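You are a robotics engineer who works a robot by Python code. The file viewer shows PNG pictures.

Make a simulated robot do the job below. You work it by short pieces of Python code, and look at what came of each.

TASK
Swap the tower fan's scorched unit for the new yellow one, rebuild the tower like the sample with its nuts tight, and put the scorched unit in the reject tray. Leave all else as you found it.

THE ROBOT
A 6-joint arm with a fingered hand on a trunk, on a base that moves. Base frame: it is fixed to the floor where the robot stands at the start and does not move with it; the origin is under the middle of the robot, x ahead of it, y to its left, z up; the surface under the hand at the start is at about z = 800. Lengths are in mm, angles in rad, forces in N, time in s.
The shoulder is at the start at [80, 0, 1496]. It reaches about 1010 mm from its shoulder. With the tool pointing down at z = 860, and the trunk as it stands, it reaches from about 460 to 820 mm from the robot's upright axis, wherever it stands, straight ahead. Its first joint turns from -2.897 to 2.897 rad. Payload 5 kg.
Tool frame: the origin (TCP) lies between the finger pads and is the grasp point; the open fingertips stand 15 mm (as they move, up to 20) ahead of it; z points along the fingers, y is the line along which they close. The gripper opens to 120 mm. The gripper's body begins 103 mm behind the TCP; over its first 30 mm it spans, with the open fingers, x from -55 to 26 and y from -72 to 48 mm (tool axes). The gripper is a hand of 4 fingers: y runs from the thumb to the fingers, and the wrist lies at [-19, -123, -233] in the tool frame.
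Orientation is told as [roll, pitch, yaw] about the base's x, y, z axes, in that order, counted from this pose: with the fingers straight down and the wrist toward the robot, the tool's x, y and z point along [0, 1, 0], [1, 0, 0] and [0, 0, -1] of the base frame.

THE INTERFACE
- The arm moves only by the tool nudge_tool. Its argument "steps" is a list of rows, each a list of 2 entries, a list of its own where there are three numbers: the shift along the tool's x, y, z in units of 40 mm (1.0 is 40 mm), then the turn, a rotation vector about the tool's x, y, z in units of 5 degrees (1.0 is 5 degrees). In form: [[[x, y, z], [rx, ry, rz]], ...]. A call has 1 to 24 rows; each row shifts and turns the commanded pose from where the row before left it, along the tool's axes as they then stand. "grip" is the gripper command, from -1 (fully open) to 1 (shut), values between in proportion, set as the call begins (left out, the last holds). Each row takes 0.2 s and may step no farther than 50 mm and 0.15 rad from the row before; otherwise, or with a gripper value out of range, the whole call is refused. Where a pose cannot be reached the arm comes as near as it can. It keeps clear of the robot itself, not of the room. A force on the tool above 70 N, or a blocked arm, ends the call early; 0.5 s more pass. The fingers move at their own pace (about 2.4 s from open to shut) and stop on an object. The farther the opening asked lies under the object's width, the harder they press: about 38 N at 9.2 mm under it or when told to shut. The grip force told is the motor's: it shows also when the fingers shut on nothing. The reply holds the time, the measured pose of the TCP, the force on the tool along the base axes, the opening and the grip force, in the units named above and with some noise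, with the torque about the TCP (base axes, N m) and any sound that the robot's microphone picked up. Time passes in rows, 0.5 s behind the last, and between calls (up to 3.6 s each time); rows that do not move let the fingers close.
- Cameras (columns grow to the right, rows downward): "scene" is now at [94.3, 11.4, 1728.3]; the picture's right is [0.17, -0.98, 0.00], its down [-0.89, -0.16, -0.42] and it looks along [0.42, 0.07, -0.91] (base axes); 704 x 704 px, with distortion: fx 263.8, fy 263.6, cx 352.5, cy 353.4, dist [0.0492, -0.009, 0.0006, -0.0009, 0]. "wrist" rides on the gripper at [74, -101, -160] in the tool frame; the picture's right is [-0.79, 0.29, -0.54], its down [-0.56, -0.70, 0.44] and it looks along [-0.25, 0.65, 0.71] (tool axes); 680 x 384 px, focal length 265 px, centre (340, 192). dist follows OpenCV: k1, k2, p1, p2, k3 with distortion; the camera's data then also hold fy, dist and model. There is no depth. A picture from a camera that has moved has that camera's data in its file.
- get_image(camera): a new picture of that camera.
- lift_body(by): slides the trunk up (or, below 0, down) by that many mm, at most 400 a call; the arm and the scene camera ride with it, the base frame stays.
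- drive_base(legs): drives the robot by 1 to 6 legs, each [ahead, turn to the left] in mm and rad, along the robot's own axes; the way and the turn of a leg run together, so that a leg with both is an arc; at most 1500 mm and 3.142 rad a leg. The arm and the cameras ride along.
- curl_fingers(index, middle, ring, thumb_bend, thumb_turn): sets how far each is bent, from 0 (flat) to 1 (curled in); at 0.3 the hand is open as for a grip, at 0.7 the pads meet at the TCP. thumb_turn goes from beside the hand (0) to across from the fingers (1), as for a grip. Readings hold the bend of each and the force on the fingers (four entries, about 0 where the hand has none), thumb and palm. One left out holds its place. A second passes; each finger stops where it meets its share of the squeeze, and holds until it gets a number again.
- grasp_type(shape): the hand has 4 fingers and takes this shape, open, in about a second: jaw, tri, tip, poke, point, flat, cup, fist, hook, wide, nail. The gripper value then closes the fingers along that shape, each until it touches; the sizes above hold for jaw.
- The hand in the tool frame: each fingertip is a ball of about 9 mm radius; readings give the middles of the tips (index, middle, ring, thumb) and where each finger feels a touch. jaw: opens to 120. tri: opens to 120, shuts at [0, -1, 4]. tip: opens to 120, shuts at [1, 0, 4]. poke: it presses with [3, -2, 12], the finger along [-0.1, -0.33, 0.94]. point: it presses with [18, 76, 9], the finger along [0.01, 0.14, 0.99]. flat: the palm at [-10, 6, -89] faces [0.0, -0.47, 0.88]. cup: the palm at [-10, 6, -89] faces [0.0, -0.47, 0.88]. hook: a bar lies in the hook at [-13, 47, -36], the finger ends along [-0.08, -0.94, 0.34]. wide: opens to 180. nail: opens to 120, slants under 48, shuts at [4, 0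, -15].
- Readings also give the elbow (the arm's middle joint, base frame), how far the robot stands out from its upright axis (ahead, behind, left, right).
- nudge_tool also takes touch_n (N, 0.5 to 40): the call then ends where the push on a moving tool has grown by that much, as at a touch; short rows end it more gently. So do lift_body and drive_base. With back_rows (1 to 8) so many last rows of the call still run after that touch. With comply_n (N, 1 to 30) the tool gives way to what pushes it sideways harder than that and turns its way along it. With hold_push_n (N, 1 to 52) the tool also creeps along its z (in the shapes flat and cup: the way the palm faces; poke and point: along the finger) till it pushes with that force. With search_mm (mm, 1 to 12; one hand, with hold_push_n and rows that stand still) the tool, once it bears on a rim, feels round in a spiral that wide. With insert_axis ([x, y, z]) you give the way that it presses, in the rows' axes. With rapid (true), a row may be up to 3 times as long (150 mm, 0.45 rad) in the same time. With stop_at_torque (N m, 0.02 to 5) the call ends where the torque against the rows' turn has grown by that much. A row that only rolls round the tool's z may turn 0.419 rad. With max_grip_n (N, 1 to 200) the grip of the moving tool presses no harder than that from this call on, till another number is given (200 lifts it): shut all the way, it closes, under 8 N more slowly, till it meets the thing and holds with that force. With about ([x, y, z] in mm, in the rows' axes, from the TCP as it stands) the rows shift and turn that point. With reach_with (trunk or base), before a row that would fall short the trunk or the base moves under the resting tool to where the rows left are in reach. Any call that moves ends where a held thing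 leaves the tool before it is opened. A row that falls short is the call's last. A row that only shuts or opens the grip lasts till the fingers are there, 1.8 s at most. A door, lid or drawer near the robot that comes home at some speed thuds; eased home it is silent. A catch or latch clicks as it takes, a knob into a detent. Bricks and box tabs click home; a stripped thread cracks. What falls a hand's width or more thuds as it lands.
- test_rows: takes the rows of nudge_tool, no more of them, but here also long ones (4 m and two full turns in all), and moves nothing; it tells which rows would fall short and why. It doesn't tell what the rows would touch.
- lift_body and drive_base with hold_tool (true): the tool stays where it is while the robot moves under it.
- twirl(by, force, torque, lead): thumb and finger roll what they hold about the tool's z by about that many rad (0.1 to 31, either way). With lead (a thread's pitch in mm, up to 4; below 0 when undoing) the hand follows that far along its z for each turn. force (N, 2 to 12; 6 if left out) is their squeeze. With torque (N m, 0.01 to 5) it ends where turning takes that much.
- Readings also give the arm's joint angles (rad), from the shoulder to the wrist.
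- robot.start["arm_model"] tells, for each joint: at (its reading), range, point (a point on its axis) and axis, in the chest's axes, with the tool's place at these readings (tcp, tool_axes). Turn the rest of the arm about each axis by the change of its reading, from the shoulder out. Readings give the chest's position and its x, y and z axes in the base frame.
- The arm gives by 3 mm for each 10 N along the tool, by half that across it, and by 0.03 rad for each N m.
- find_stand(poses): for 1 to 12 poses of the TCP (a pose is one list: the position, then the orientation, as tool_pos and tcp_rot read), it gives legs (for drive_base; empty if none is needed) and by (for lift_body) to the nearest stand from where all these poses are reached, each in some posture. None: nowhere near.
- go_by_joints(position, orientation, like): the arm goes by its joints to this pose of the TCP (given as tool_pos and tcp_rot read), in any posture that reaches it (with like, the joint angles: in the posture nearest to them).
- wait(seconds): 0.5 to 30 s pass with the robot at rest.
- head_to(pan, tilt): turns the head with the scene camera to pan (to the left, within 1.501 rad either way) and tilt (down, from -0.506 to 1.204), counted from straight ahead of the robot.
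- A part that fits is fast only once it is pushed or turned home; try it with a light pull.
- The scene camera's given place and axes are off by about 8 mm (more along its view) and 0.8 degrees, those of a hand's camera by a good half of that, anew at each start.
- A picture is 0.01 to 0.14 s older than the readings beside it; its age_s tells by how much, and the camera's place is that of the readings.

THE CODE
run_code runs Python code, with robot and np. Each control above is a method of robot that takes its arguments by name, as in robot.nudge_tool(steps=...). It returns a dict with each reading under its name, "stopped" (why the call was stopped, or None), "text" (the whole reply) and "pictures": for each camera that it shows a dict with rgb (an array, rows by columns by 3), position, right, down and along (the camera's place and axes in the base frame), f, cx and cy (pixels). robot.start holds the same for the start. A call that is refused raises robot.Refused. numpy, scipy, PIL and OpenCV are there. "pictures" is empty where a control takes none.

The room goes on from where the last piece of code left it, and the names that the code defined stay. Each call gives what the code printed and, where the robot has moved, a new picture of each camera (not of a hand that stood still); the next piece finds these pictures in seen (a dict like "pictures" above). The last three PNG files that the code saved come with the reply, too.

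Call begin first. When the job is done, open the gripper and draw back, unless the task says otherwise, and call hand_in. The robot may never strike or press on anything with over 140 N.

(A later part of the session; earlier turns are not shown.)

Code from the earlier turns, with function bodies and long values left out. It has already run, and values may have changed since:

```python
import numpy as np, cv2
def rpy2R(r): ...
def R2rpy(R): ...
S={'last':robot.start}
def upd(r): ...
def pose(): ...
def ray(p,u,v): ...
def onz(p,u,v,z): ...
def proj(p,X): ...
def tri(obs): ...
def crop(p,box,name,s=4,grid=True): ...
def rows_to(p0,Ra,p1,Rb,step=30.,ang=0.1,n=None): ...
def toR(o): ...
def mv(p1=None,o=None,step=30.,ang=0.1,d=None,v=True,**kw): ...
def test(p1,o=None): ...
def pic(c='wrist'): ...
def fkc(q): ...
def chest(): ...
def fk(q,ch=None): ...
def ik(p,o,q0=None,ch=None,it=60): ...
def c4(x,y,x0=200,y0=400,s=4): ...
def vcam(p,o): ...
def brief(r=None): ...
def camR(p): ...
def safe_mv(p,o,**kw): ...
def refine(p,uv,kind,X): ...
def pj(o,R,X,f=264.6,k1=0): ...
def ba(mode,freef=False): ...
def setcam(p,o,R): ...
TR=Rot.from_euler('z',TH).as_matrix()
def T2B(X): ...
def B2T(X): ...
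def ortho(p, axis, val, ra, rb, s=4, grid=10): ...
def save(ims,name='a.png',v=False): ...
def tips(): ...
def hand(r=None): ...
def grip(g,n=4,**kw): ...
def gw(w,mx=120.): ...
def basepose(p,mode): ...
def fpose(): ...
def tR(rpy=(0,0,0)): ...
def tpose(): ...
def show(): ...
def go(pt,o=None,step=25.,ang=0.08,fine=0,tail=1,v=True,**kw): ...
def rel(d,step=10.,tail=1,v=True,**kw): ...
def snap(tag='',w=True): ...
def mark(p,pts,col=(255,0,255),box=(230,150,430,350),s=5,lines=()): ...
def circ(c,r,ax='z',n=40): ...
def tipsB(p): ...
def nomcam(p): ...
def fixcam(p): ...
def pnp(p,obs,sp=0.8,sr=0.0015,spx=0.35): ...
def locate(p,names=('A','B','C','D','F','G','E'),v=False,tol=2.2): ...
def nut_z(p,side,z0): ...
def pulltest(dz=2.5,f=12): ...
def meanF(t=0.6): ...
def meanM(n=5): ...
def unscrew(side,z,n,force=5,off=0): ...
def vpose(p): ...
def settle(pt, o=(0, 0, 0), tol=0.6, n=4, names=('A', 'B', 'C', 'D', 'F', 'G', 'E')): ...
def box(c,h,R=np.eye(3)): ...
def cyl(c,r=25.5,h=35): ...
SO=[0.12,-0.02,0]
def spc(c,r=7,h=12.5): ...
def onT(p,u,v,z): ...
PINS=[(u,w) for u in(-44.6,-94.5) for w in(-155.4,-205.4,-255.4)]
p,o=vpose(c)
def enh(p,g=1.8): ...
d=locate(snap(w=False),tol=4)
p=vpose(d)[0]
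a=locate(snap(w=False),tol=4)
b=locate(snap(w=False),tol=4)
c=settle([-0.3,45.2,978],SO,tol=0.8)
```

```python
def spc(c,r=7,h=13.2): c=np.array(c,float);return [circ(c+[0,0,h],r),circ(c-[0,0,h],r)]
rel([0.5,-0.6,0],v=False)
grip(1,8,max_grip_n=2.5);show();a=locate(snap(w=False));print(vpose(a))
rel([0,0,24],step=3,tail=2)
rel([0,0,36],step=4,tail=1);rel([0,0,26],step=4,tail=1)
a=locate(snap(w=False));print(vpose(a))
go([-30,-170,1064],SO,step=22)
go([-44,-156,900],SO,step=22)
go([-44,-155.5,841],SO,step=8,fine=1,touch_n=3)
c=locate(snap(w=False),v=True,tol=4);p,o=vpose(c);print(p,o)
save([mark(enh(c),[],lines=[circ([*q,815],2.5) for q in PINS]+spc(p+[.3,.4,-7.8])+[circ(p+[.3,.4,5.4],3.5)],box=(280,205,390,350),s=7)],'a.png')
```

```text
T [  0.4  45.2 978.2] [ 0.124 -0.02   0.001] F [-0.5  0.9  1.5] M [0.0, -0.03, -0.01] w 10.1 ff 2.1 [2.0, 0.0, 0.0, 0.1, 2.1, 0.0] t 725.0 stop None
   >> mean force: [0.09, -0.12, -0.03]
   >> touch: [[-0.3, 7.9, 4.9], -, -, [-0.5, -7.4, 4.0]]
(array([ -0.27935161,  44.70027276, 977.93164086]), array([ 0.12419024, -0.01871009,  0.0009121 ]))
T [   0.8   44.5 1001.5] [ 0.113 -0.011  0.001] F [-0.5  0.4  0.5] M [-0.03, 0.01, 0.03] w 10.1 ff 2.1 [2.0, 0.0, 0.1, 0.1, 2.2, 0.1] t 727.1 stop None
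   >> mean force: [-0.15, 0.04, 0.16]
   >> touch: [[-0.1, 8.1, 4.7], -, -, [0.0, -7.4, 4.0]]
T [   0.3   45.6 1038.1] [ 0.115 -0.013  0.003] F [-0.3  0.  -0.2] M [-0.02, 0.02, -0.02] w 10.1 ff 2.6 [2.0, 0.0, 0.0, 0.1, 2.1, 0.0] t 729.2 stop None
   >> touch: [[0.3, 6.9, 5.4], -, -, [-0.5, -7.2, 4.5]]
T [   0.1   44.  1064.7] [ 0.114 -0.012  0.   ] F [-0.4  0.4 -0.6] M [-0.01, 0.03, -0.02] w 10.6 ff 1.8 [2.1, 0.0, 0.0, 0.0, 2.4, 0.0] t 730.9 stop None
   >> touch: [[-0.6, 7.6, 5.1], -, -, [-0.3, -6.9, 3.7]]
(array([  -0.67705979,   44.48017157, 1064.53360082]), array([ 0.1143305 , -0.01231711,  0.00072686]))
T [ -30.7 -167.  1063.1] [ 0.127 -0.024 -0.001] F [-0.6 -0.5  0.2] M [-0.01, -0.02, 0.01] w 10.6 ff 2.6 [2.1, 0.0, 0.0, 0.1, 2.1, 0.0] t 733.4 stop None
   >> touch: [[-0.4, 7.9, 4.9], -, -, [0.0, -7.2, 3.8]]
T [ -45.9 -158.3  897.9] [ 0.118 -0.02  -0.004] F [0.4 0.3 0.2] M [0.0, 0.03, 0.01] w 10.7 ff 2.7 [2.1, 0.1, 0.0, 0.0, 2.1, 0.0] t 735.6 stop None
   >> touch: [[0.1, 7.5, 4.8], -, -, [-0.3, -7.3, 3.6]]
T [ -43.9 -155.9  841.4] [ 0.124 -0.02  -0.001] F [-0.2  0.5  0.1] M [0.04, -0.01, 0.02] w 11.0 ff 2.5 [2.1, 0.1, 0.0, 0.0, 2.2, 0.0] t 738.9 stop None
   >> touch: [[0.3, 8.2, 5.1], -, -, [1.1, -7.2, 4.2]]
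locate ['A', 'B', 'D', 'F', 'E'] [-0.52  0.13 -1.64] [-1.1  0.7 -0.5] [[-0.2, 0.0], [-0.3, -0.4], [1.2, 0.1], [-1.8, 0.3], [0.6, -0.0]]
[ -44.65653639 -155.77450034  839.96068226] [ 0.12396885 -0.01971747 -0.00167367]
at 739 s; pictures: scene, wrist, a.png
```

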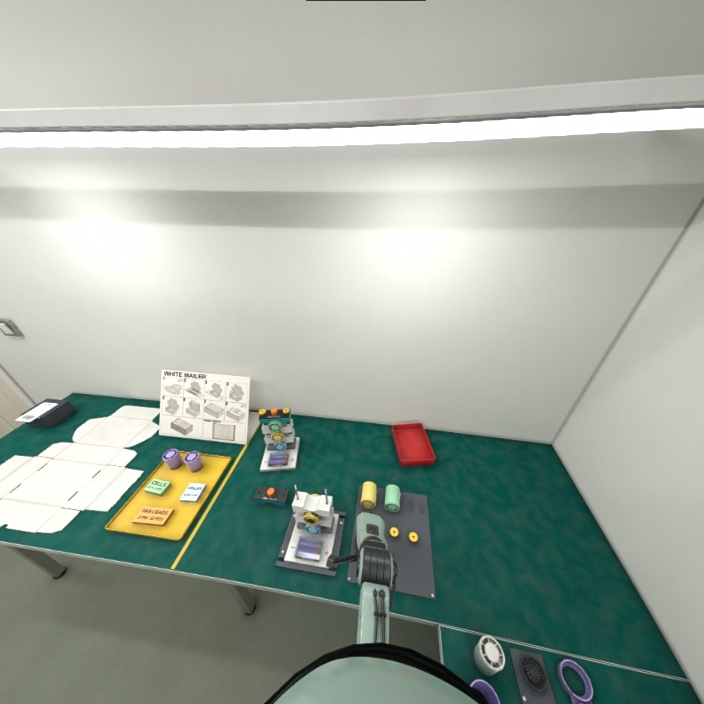

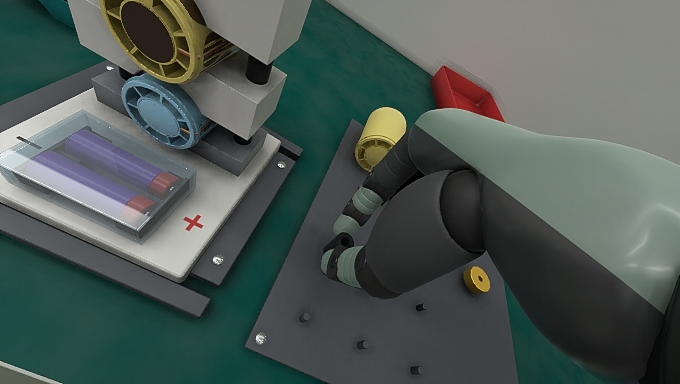

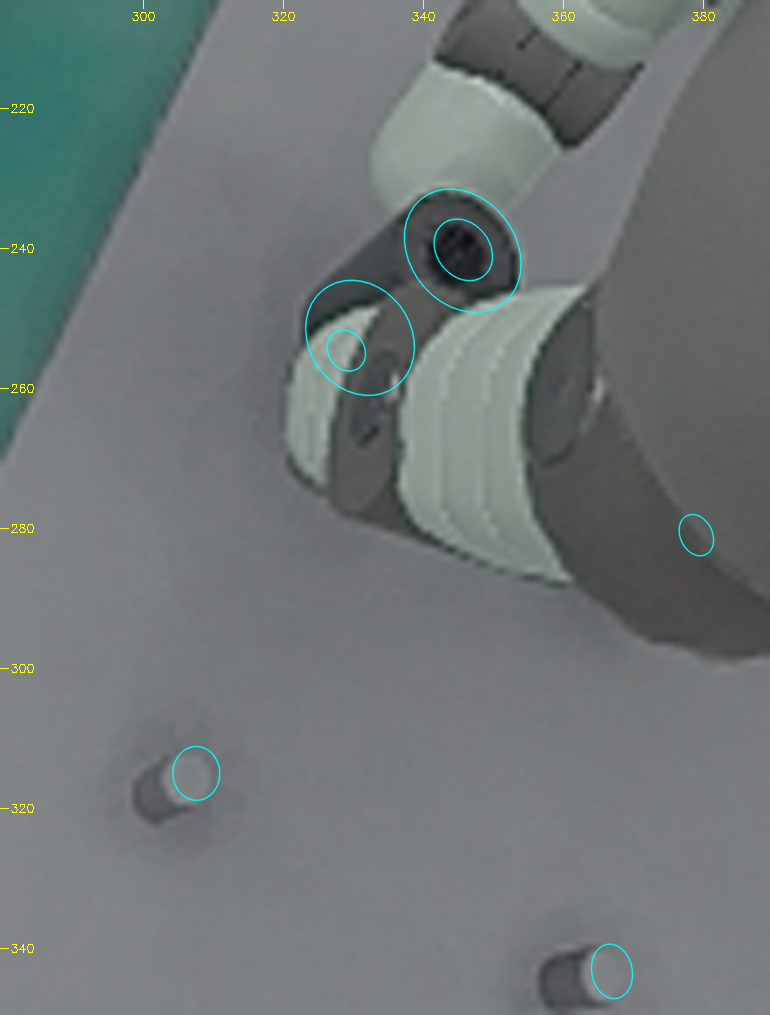

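```python
rel([-0.8,0.3,-2],step=1)
r=rel([0,0,-17],step=0.8,touch_n=1.2,tail=0);print(meanF())
d=locate(snap(w=False),tol=4);p=vpose(d)[0];print(vpose(d))
if p[2]<828.5:
    grip(gw(34),4);a=locate(snap(w=False),tol=4);rel([0,0,45],step=8);b=locate(snap(w=False),tol=4)
    save([mark(enh(x),[],lines=spc([-45,-155.2,818.2]),box=(290,210,370,280),s=5) for x in (d,a,b)],'a.png')
```

```text
T [ -44.7 -155.2  840.1] [ 0.125 -0.02  -0.002] F [ 0.5 -0.   0.8] M [0.02, -0.01, -0.02] w 11.0 ff 2.0 [2.1, 0.0, 0.0, 0.0, 2.1, 0.1] t 739.8 stop None
   >> touch: [[0.2, 7.9, 4.6], -, -, [-0.1, -6.9, 3.8]]
T [ -44.8 -154.3  825.8] [ 0.126 -0.019 -0.002] F [-0.6  0.   0.1] M [-0.02, -0.01, 0.01] w 11.0 ff 2.8 [2.2, 0.0, 0.0, 0.0, 2.3, 0.0] t 744.1 stop stopped in row 19: the force on the tool changed by as much as was asked; the commanded pose now lies on the row's line, as far along as the tool got
   >> touch: [[0.2, 7.8, 5.5], -, -, [1.0, -7.4, 4.2]]
   >> stopped in row 19: the force on the tool changed by as much as was asked; the commanded pose now lies on the row's line, as far along as the tool got
[0.03394721 0.04740872 0.47      ]
(array([ -45.58135692, -154.63957757,  825.2110347 ]), array([ 0.12537451, -0.01868281,  0.00073903]))
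T [ -45.7 -154.5  870.8] [ 0.126 -0.022 -0.002] F [ 0.1  0.7 -0.1] M [0.02, 0.0, 0.02] w 32.3 ff 0.0 [0.0, 0.0, 0.0, 0.2, 0.0, 0.0] t 748.5 stop None
at 749 s; pictures: scene, wrist, a.png
```

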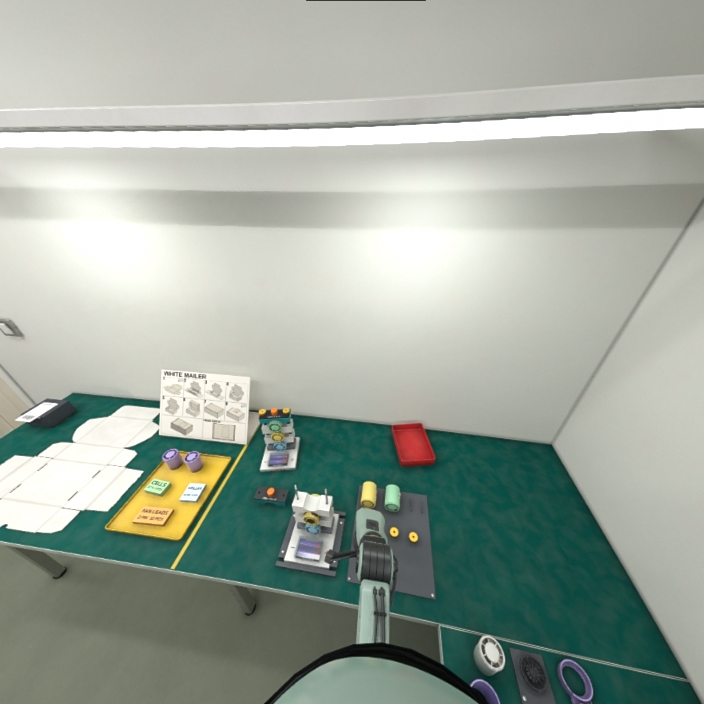

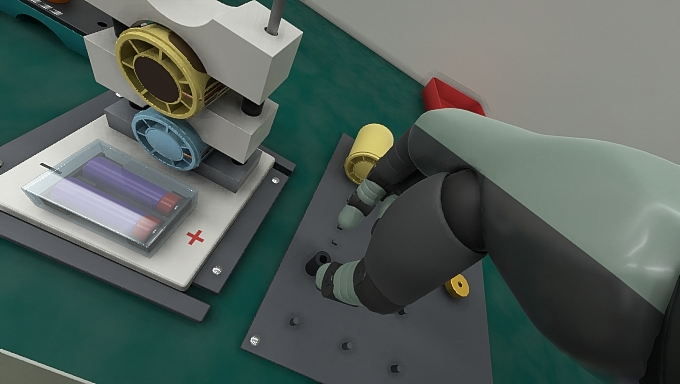

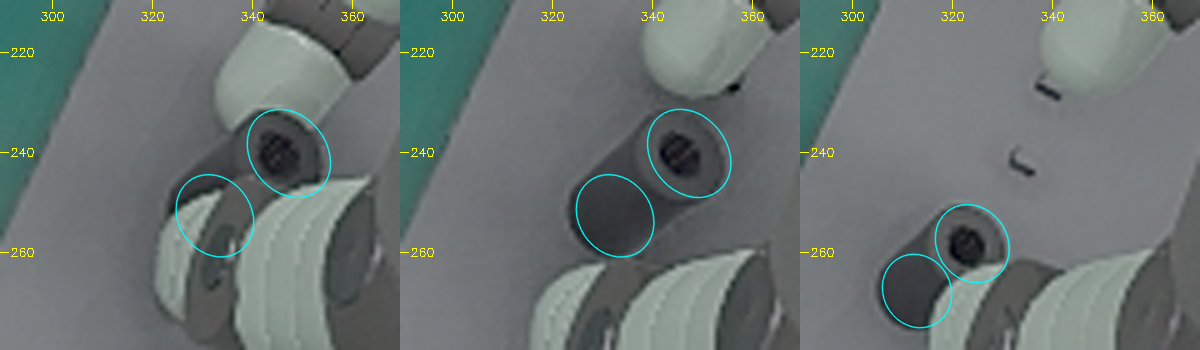

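```python
go([-30,-160,1080],[0,0,0],step=30,v=False)
upd(robot.grasp_type(shape='tri'));grip(gw(62),5,max_grip_n=200)
DO=[0,-0.02,0]
go([1.5,-31,1070],DO,step=25,v=False)
a=settle([1.2,-31,1050],DO,tol=1.0)
go([2,-31,990],DO,step=5,touch_n=2.5)
go([2,-31,947.5],DO,step=4,touch_n=2.5)
c=settle([1.4,-31,947.5],DO,tol=0.9)
SADH=np.array([22,58,17])
def sad(c,R=np.eye(3)):
    c=np.array(c,float);return box(c,SADH,R)+[T2B(B2T(circ([0,w_,17],3.5))@R.T+c) for w_ in(-46,46)]
save([mark(x,tipsB(x),lines=sad([-.3,0,939]),box=(210,140,410,340),s=3) for x in (a,c)])
```

```text
settled 4 [   1.1  -31.1 1050.6] [-0.004 -0.019 -0.003]
T [  2.9 -32.1 989.6] [-0.004 -0.018 -0.003] F [ 0.1 -0.2  0.2] M [0.02, 0.0, 0.01] w 61.9 ff 0.0 [0.1, 0.1, 0.0, 0.0, 0.1, 0.0] t 761.3 stop None
T [  0.6 -29.9 946.4] [ 0.002 -0.022  0.004] F [ 0.9 -0.6 -0.3] M [0.02, 0.02, -0.06] w 61.9 ff 0.1 [0.0, 0.1, 0.0, 0.1, 0.0, 0.1] t 763.9 stop None
settled 2 [  0.7 -31.5 947.7] [-0.    -0.017 -0.004]
at 765 s; pictures: scene, wrist, a.png
```

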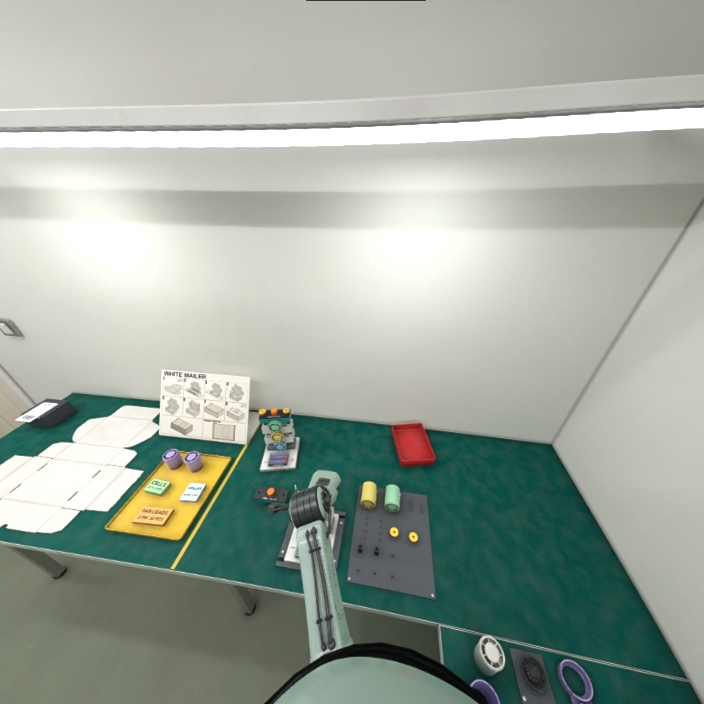

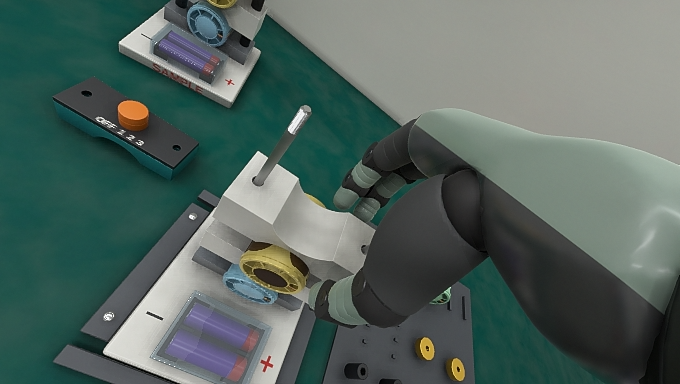

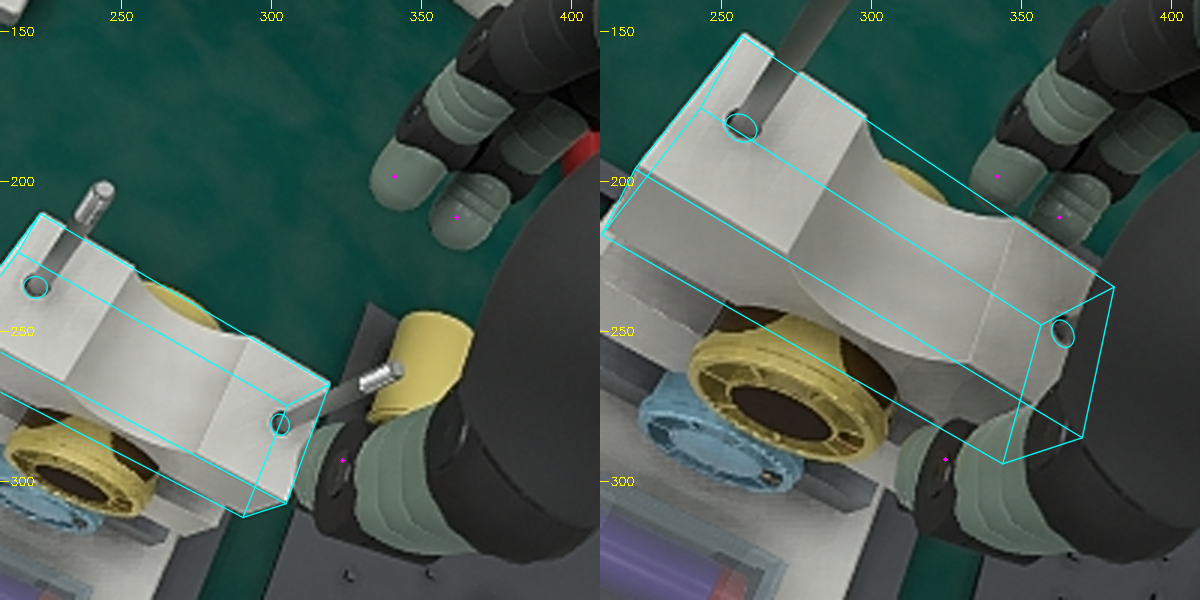

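```python
rel([1.4,0,0],v=False)
grip(1,8,max_grip_n=10);show();SD0=a=locate(snap(w=False));print(vpose(a))
for k in range(3): rel([0,0,4],step=2,tail=2)
b=locate(snap(w=False));print(vpose(b));dz=vpose(b)[0][2]-vpose(a)[0][2]
save([mark(x,tipsB(x),lines=sad([0.2,0,939.5+d_]),box=(200,130,400,330),s=3) for x,d_ in ((a,0),(b,dz))])
```

```text
T [  3.  -30.4 947.2] [ 0.002 -0.017 -0.001] F [ 0.3 -0.2 -0.2] M [-0.03, -0.04, 0.02] w 36.9 ff 10.1 [4.5, 4.6, 0.1, 0.0, 8.9, 0.0] t 768.5 stop None
   >> mean force: [0.26, 0.0, 0.03]
   >> touch: [[11.5, 19.6, 5.3], [-11.0, 19.7, 3.9], -, [-0.3, -23.1, 3.7]]
(array([  1.64021409, -31.28223198, 947.03905926]), array([ 0.0007237 , -0.01729962, -0.00343786]))
T [  3.5 -31.6 951.3] [ 0.    -0.017 -0.003] F [-0.1  0.2 -0.1] M [-0.02, 0.03, 0.0] w 36.7 ff 10.1 [4.4, 4.6, 0.0, 0.0, 9.0, 0.0] t 769.4 stop None
   >> mean force: [-0.54, -0.14, -0.11]
   >> touch: [[10.5, 20.0, 5.5], [-11.1, 19.6, 3.1], -, [0.2, -23.7, 4.0]]
T [  3.6 -31.6 955. ] [ 0.    -0.017 -0.004] F [-0.3 -0.6 -0.8] M [-0.06, -0.02, -0.01] w 36.7 ff 9.5 [4.5, 4.6, 0.1, 0.0, 9.2, 0.1] t 770.3 stop None
   >> mean force: [0.21, 0.24, -0.69]
   >> touch: [[11.5, 19.6, 5.0], [-10.5, 20.3, 4.2], -, [-0.4, -24.1, 3.9]]
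T [  3.4 -32.  959.3] [-0.    -0.017 -0.003] F [ 0.   1.7 -1.7] M [0.0, -0.02, -0.01] w 37.0 ff 10.1 [4.8, 4.8, 0.0, 0.0, 9.6, 0.1] t 771.2 stop None
   >> mean force: [-0.22, 1.2, -0.7]
   >> touch: [[11.3, 19.8, 4.6], [-10.5, 20.0, 3.9], -, [0.4, -23.8, 2.9]]
(array([  2.00817971, -32.13293696, 959.29062015]), array([-0.00038773, -0.01651498, -0.00422767]))
at 771 s; pictures: scene, wrist, a.png
```

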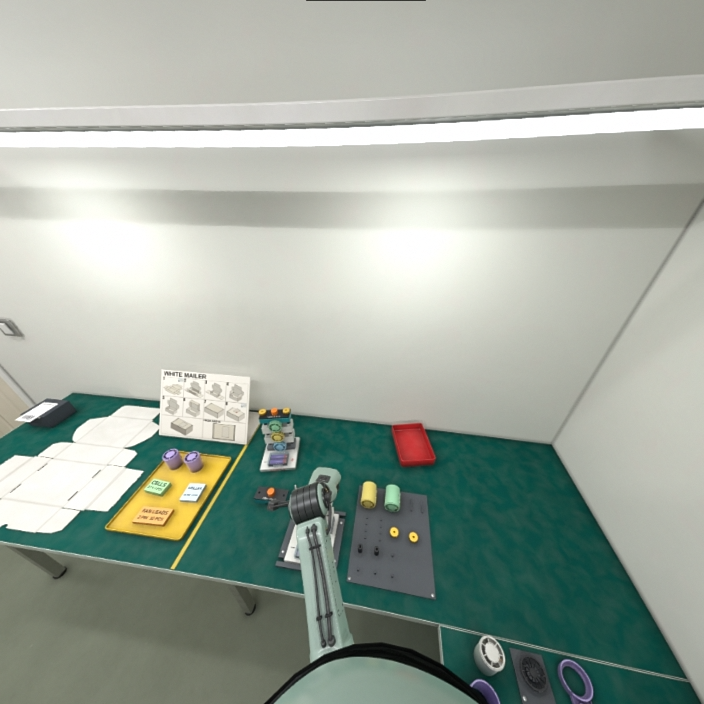

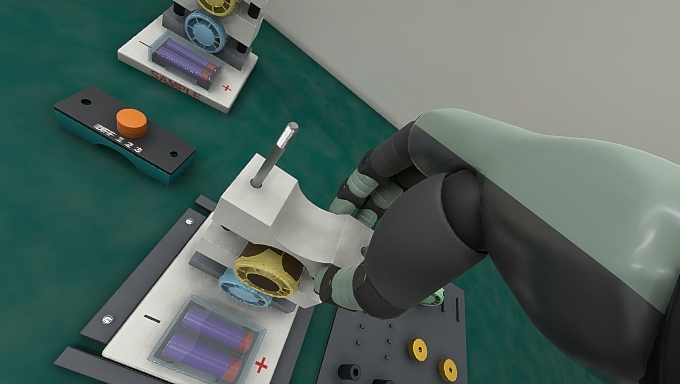

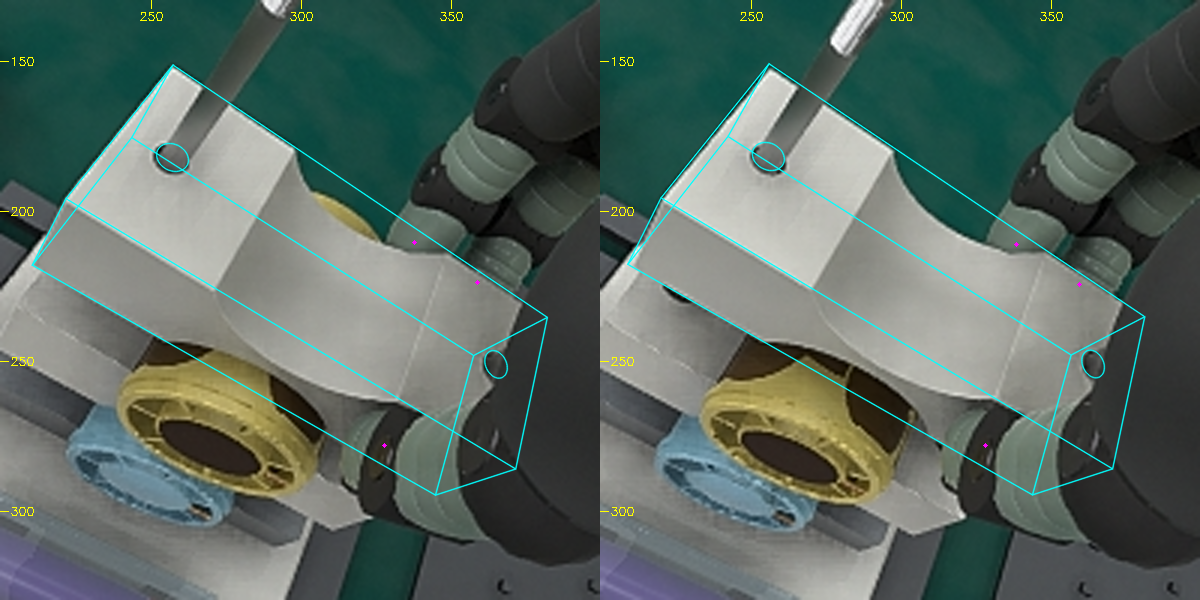

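```python
def lastF():
    l=[l for l in S['last']['text'].split('\n') if l.startswith('mean force')]
    return (np.array(eval(l[0].split(':')[1])) if l else np.array(S['last']['ft_force']))@TR
def show():
    p,o=tpose();r=S['last'];print('T',p.round(1),o.round(3),'F',lastF().round(1),'M',r['wrist_torque'],'w',r['width'],'ff',r['finger_force'],'t',r['time_s'],'stop',(r['stopped'] or '')[:50])
    known=('time_s','tool_pos','tcp_rot','ft_force','wrist_torque','width','finger_force','shape','bend','finger forces','fingertips','joint angles','elbow','trunk travel','robot x','stands out','chest','head pan','joints allow','mean force','touch:','stopped in row')
    for l in r['text'].split('\n'):
        if not l.startswith(known): print('   >>',l)
tl=[]
for k in range(9):
    f=lastF();d=np.clip(np.where(np.abs(f[:2])>0.7,f[:2]*0.6,0),-1,1)
    rel([d[0],d[1],12],step=3,tail=3)
    if k%3==2: tl.append(locate(snap(w=False)));print(vpose(tl[-1]))
    if lastF()[2]<-3: break
save([mark(x,[],lines=sad(vpose(x)[0]+[-1.8,31.8,-7.5]),box=(200,130,400,330),s=2) for x in tl])
```

```text
T [  4.  -31.2 971.3] [ 0.001 -0.017 -0.003] F [-0.3  0.  -0.7] M [-0.02, 0.0, 0.05] w 37.0 ff 9.7 t 772.9 stop 
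T [  3.4 -30.9 982.9] [-0.    -0.017 -0.002] F [ 0.1  0.1 -0.5] M [-0.01, 0.03, 0.02] w 37.0 ff 10.4 t 774.4 stop 
T [  3.3 -31.1 995.2] [-0.001 -0.017 -0.003] F [-0.1  0.1 -0.4] M [-0.05, 0.02, 0.01] w 37.0 ff 10.1 t 775.9 stop 
(array([  1.87793968, -31.1016397 , 995.21382663]), array([-0.00066643, -0.017179  , -0.00363818]))
T [   3.2  -31.4 1007.8] [ 0.001 -0.018 -0.003] F [-0.1  1.4 -0.8] M [-0.02, -0.01, 0.0] w 37.0 ff 10.0 t 777.4 stop 
T [   3.2  -30.  1020.1] [ 0.001 -0.017 -0.001] F [ 0.  -0.7 -0.9] M [-0.03, 0.02, -0.02] w 37.4 ff 10.3 t 779.1 stop 
T [   3.2  -29.8 1031.1] [-0.    -0.016 -0.001] F [-0.3 -0.3 -0.3] M [-0.01, -0.01, 0.01] w 37.4 ff 10.8 t 780.6 stop 
(array([   2.35510567,  -30.46692711, 1031.2345249 ]), array([-0.00045393, -0.01665552, -0.0032663 ]))
T [   2.6  -30.5 1042.3] [-0.001 -0.015 -0.003] F [ 0.4  0.2 -0.7] M [0.0, 0.01, 0.01] w 37.4 ff 9.9 t 782.1 stop 
T [   2.6  -29.7 1055.9] [-0.    -0.018 -0.002] F [ 0.  -0.  -0.7] M [-0.06, 0.0, 0.03] w 37.0 ff 9.8 t 783.6 stop 
T [   3.9  -30.9 1069.1] [ 0.    -0.019 -0.004] F [-0.1  0.  -0.2] M [-0.03, 0.0, 0.01] w 37.0 ff 9.6 t 785.1 stop 
(array([   1.84585419,  -30.85856408, 1068.59617804]), array([-0.00048655, -0.01718211, -0.00392894]))
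at 785 s; pictures: scene, wrist, a.png
```

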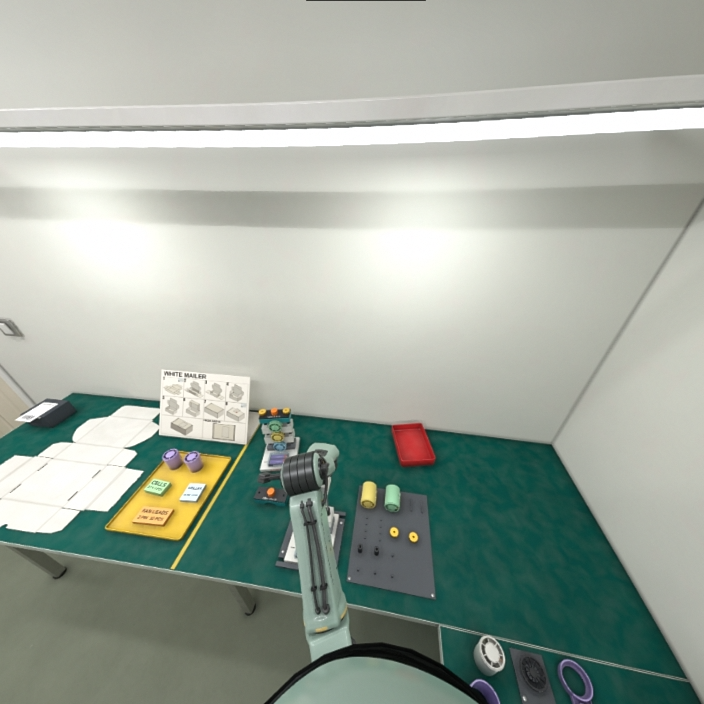

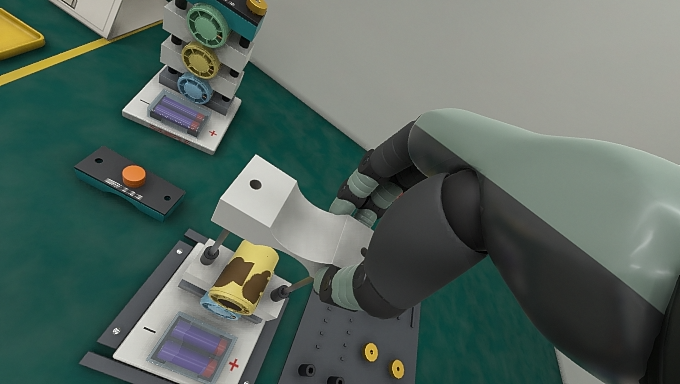

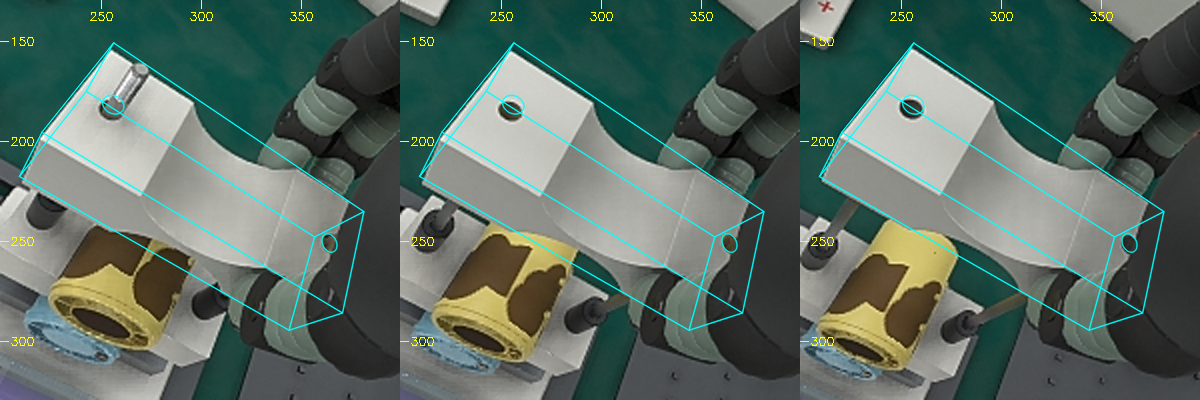

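```python
SD1=tl[-1]
rel([0,0,12],v=False)
go([-35,160,1080],DO,step=18)
go([-35,160,900],DO,step=18)
a=snap(w=False)
go([-35,160,842],DO,step=10,fine=1,touch_n=4)
r=rel([0,0,-19],step=1,touch_n=2,tail=0);print(meanF())
b=locate(snap(w=False));print(vpose(b))
save([mark(x,[],lines=sad(vpose(x)[0]+[-1.8,31.8,-7.5]),box=(200,130,400,330),s=3) for x in (a,b)])
```

```text
T [ -34.5  159.9 1079.9] [ 0.002 -0.023  0.003] F [-0.1  0.6  0. ] M [-0.03, -0.01, -0.02] w 37.4 ff 10.2 t 788.8 stop 
T [-33.9 159.5 899.5] [-0.002 -0.021 -0.004] F [ 0.6 -0.1 -0.1] M [0.0, -0.02, 0.02] w 37.4 ff 9.7 t 791.1 stop 
T [-34.9 159.5 842.4] [ 0.001 -0.022  0.003] F [-0.1 -0.1 -1.6] M [0.0, 0.0, 0.01] w 37.4 ff 10.0 t 794.6 stop 
T [-34.7 159.9 826.4] [ 0.002 -0.022  0.004] F [-0.2 -1.   1.3] M [0.0, 0.02, 0.04] w 37.4 ff 9.6 t 798.9 stop stopped in row 19: the force on the tool changed b
[ 0.25212334 -0.23115756  0.82      ]
(array([-36.32704404, 158.61741825, 826.00112318]), array([ 0.00055123, -0.02171354,  0.00316285]))
at 799 s; pictures: scene, wrist, a.png
```

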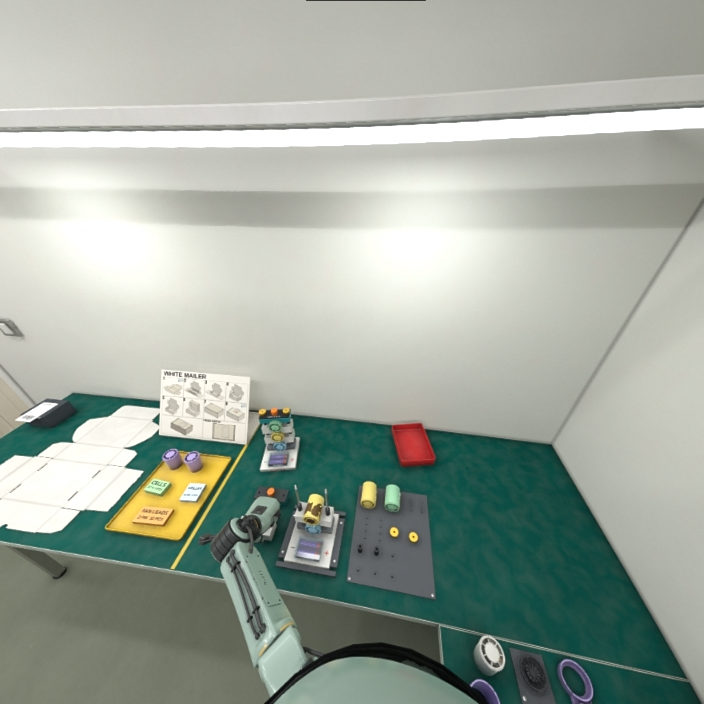

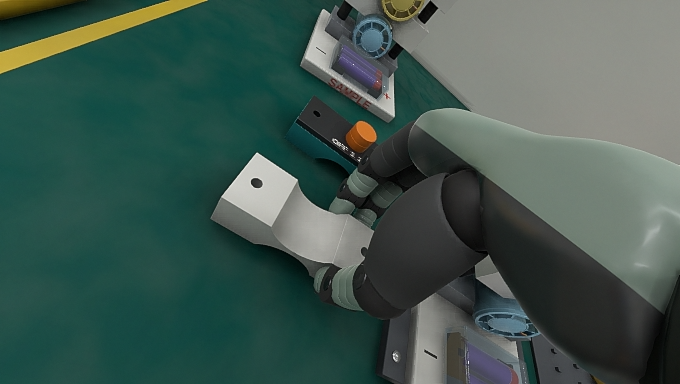

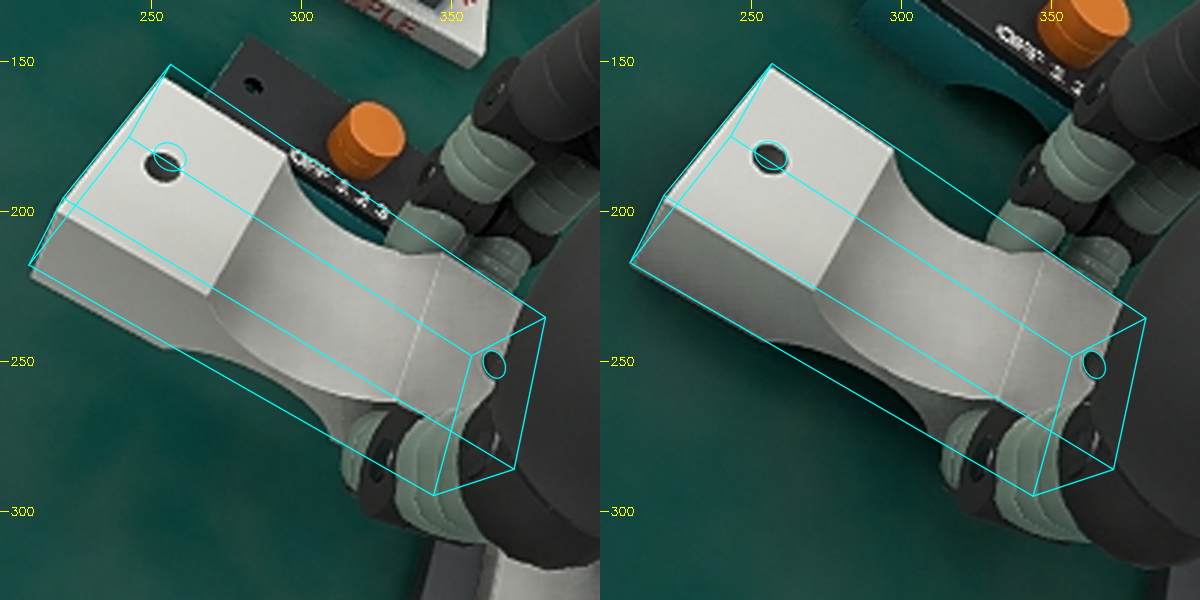

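```python
SADP=vpose(b);grip(gw(62),5);SADV=locate(snap(w=False));rel([0,0,50],step=10);SADV2=locate(snap(w=False))
go([-30,160,1085],DO,step=30,v=False)
grip(gw(90),4,max_grip_n=200)
UO=[-0.14,-0.015,0]
go([2,0,1075],UO,step=25,v=False)
a=settle([1.8,0.5,1030],UO,tol=1.0)
go([2.5,0.5,975],UO,step=5,touch_n=2.5)
b=locate(snap(w=False));print(vpose(b))
save([mark(x,tipsB(x),lines=cyl([0,0,909.5],24.7,34),box=(230,130,430,350),s=3) for x in (a,b)])
```

```text
T [-36.  158.6 876.1] [ 0.    -0.022  0.004] F [-0.4  0.2  0.4] M [0.0, -0.02, 0.05] w 61.3 ff 0.0 t 803.2 stop 
settled 4 [   1.8    0.7 1030.5] [-0.14  -0.017  0.001]
T [  2.   -0.4 974. ] [-0.142 -0.014 -0.008] F [-0.5 -0.2 -0.4] M [0.0, 0.0, -0.02] w 90.3 ff 0.0 t 815.3 stop 
(array([  1.45254824,  -0.42936644, 974.51930422]), array([-0.14135883, -0.01581924, -0.00838789]))
at 815 s; pictures: scene, wrist, a.png
```

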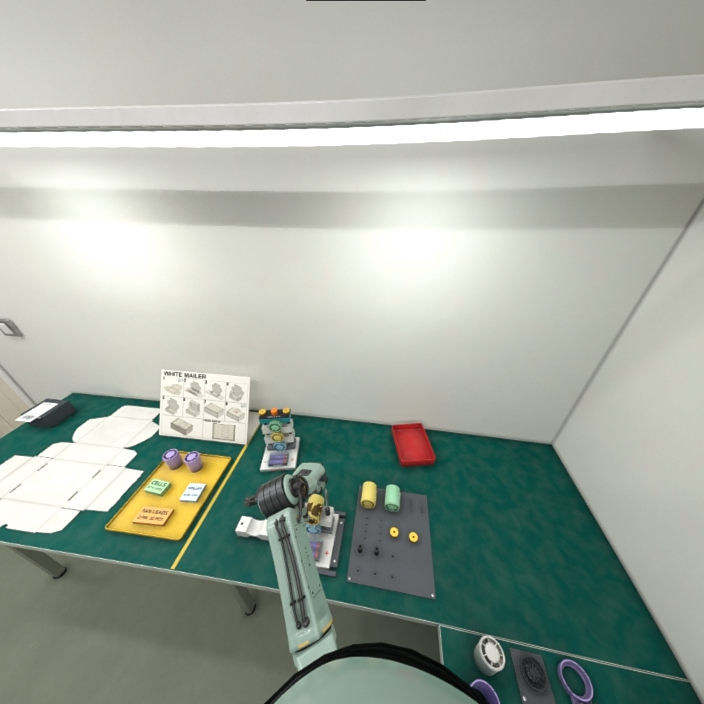

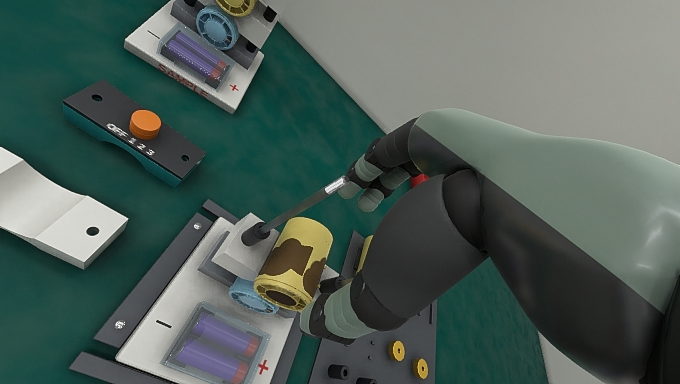

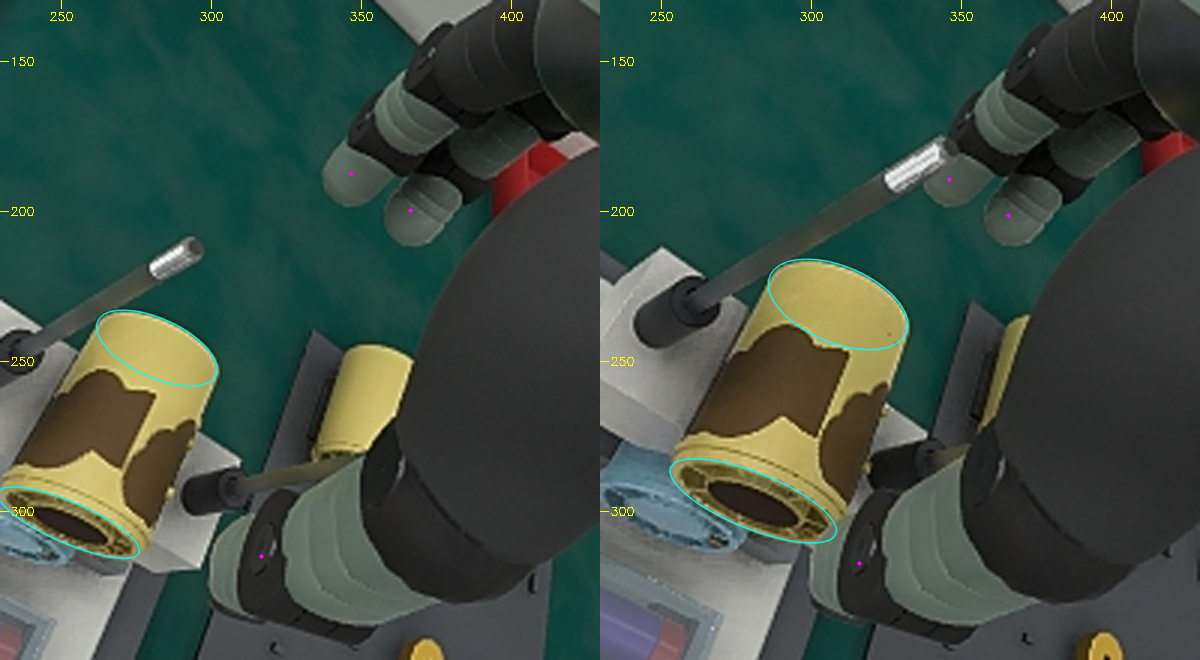

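```python
YREF=b
r=rel([0,0.8,-24],step=2,touch_n=2,tail=2)
if not r['stopped']: r=rel([0,0,-23.5],step=1.5,touch_n=2,tail=2)
c=locate(snap(w=False));print(vpose(c))
save(mark(c,tipsB(c),lines=cyl([0,0,909.5],24.7,34),box=(250,80,480,350),s=4))
```

```text
T [  2.6   1.2 951. ] [-0.142 -0.016 -0.007] F [ 0.  -0.1 -0.1] M [0.05, 0.05, 0.03] w 90.3 ff 0.0 t 818.5 stop 
T [  2.9   1.2 927.5] [-0.141 -0.017 -0.006] F [-0.2 -0.2  0.2] M [0.01, 0.02, 0.03] w 90.3 ff 0.0 t 822.3 stop 
(array([  2.10753371,   0.36244025, 927.60697539]), array([-0.14122174, -0.01639157, -0.00739456]))
at 822 s; pictures: scene, wrist, a.png
```

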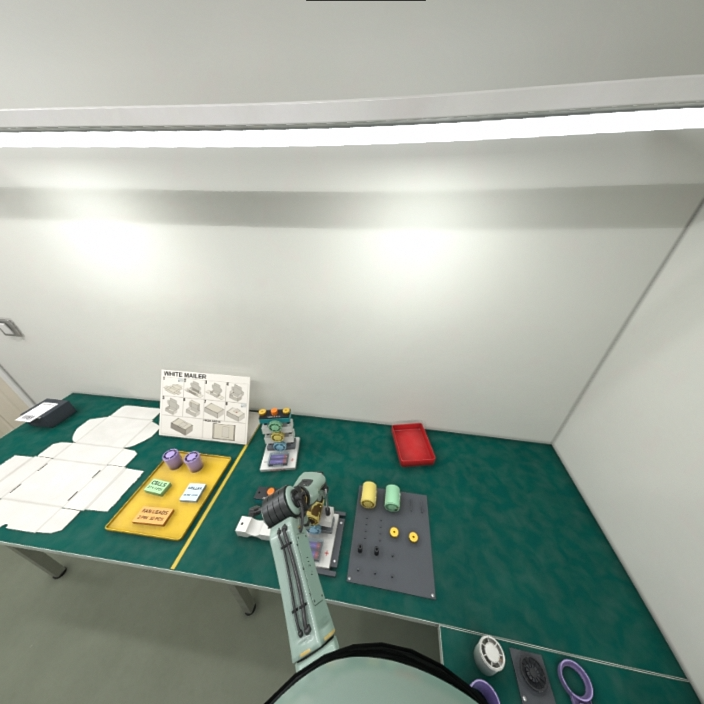

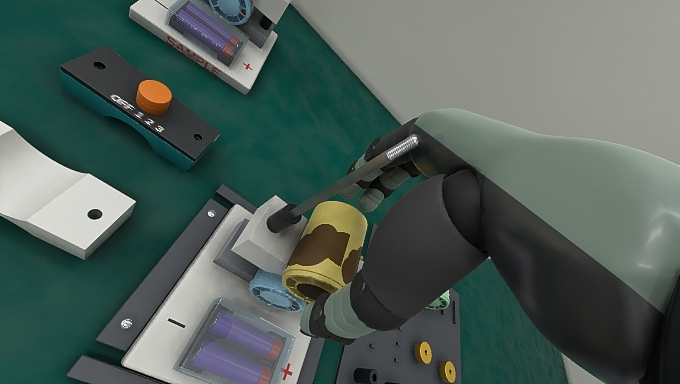

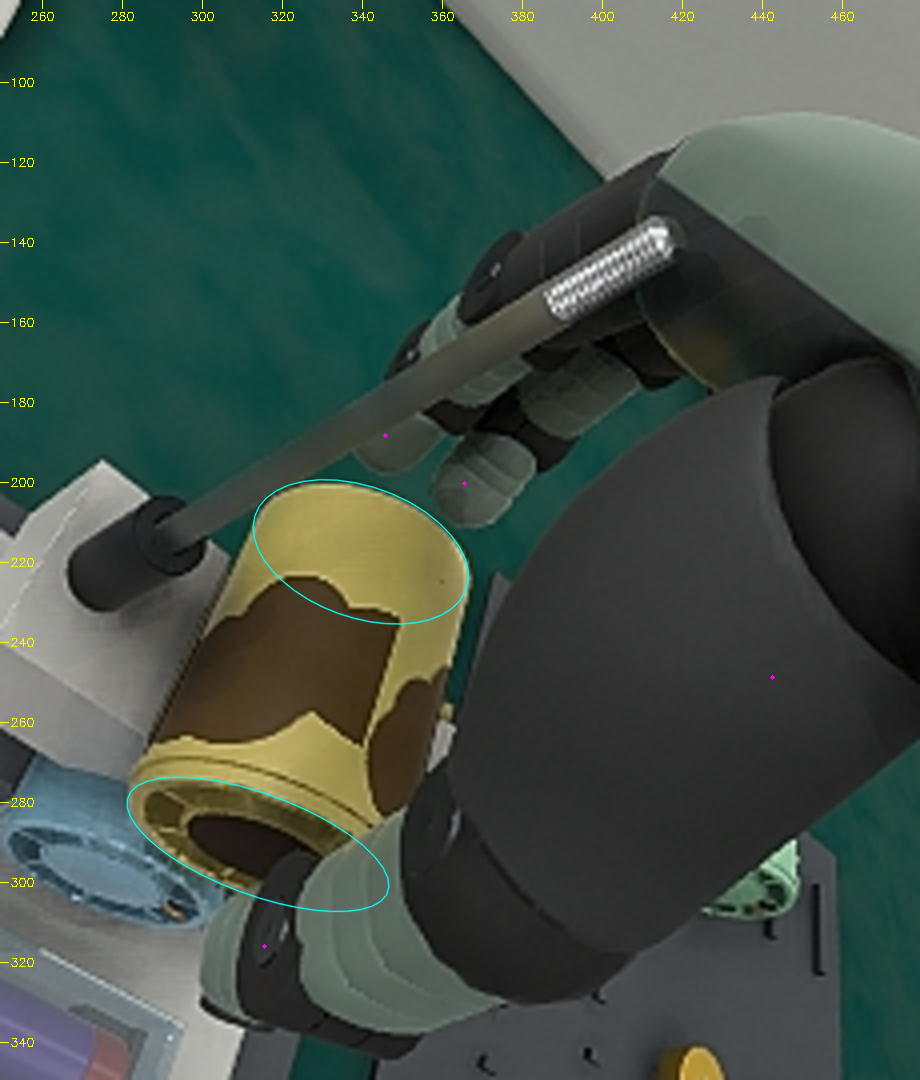

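```python
r=rel([0,0,-3],step=1,touch_n=2,tail=2)
grip(1,8,max_grip_n=8);show();hand();Y0=a=locate(snap(w=False));print(vpose(a))
rel([0,0,6],step=2,tail=2)
rel([0,0,24],step=4,tail=2);b=locate(snap(w=False));print(vpose(b));dz=vpose(b)[0][2]-vpose(a)[0][2]
save([mark(x,tipsB(x),lines=cyl([0,0,909.5+d_],24.7,34),box=(230,160,420,350),s=3) for x,d_ in ((a,0),(b,dz))])
```

```text
T [  3.1   1.5 924.3] [-0.14  -0.016 -0.007] F [ 0.5 -0.2 -0.3] M [-0.03, 0.02, 0.01] w 90.3 ff 0.0 t 823.5 stop 
T [  3.    1.6 923.9] [-0.14  -0.017 -0.006] F [ 0.  -0.1  0.2] M [-0.04, 0.0, 0.03] w 62.2 ff 7.7 t 826.3 stop 
tri w 62.2 ff 7.7 bend [0.5, 0.5, 1.0, 0.49, 1.0] tips [[11.3, 38.7, 4.1], [-11.9, 39.4, 5.2], [-33.5, -6.3, -77.2], [0.4, -43.2, 3.2]] forces [3.8, 4.1, 0.0, 0.0, 7.8, 0.0]
(array([  2.37798453,   0.40898711, 924.21654019]), array([-0.14079717, -0.01636826, -0.0066804 ]))
T [  4.1   0.  929.9] [-0.141 -0.017 -0.008] F [ 0.1  0.1 -0.8] M [-0.02, -0.03, -0.01] w 62.2 ff 8.2 t 827.4 stop 
T [  3.5   0.9 954. ] [-0.141 -0.016 -0.005] F [ 0.4  0.2 -0.6] M [0.0, -0.02, -0.02] w 62.2 ff 8.2 t 829.3 stop 
(array([  2.8691392 ,  -0.24827872, 954.22404714]), array([-0.14129247, -0.01651037, -0.00669474]))
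at 829 s; pictures: scene, wrist, a.png
```

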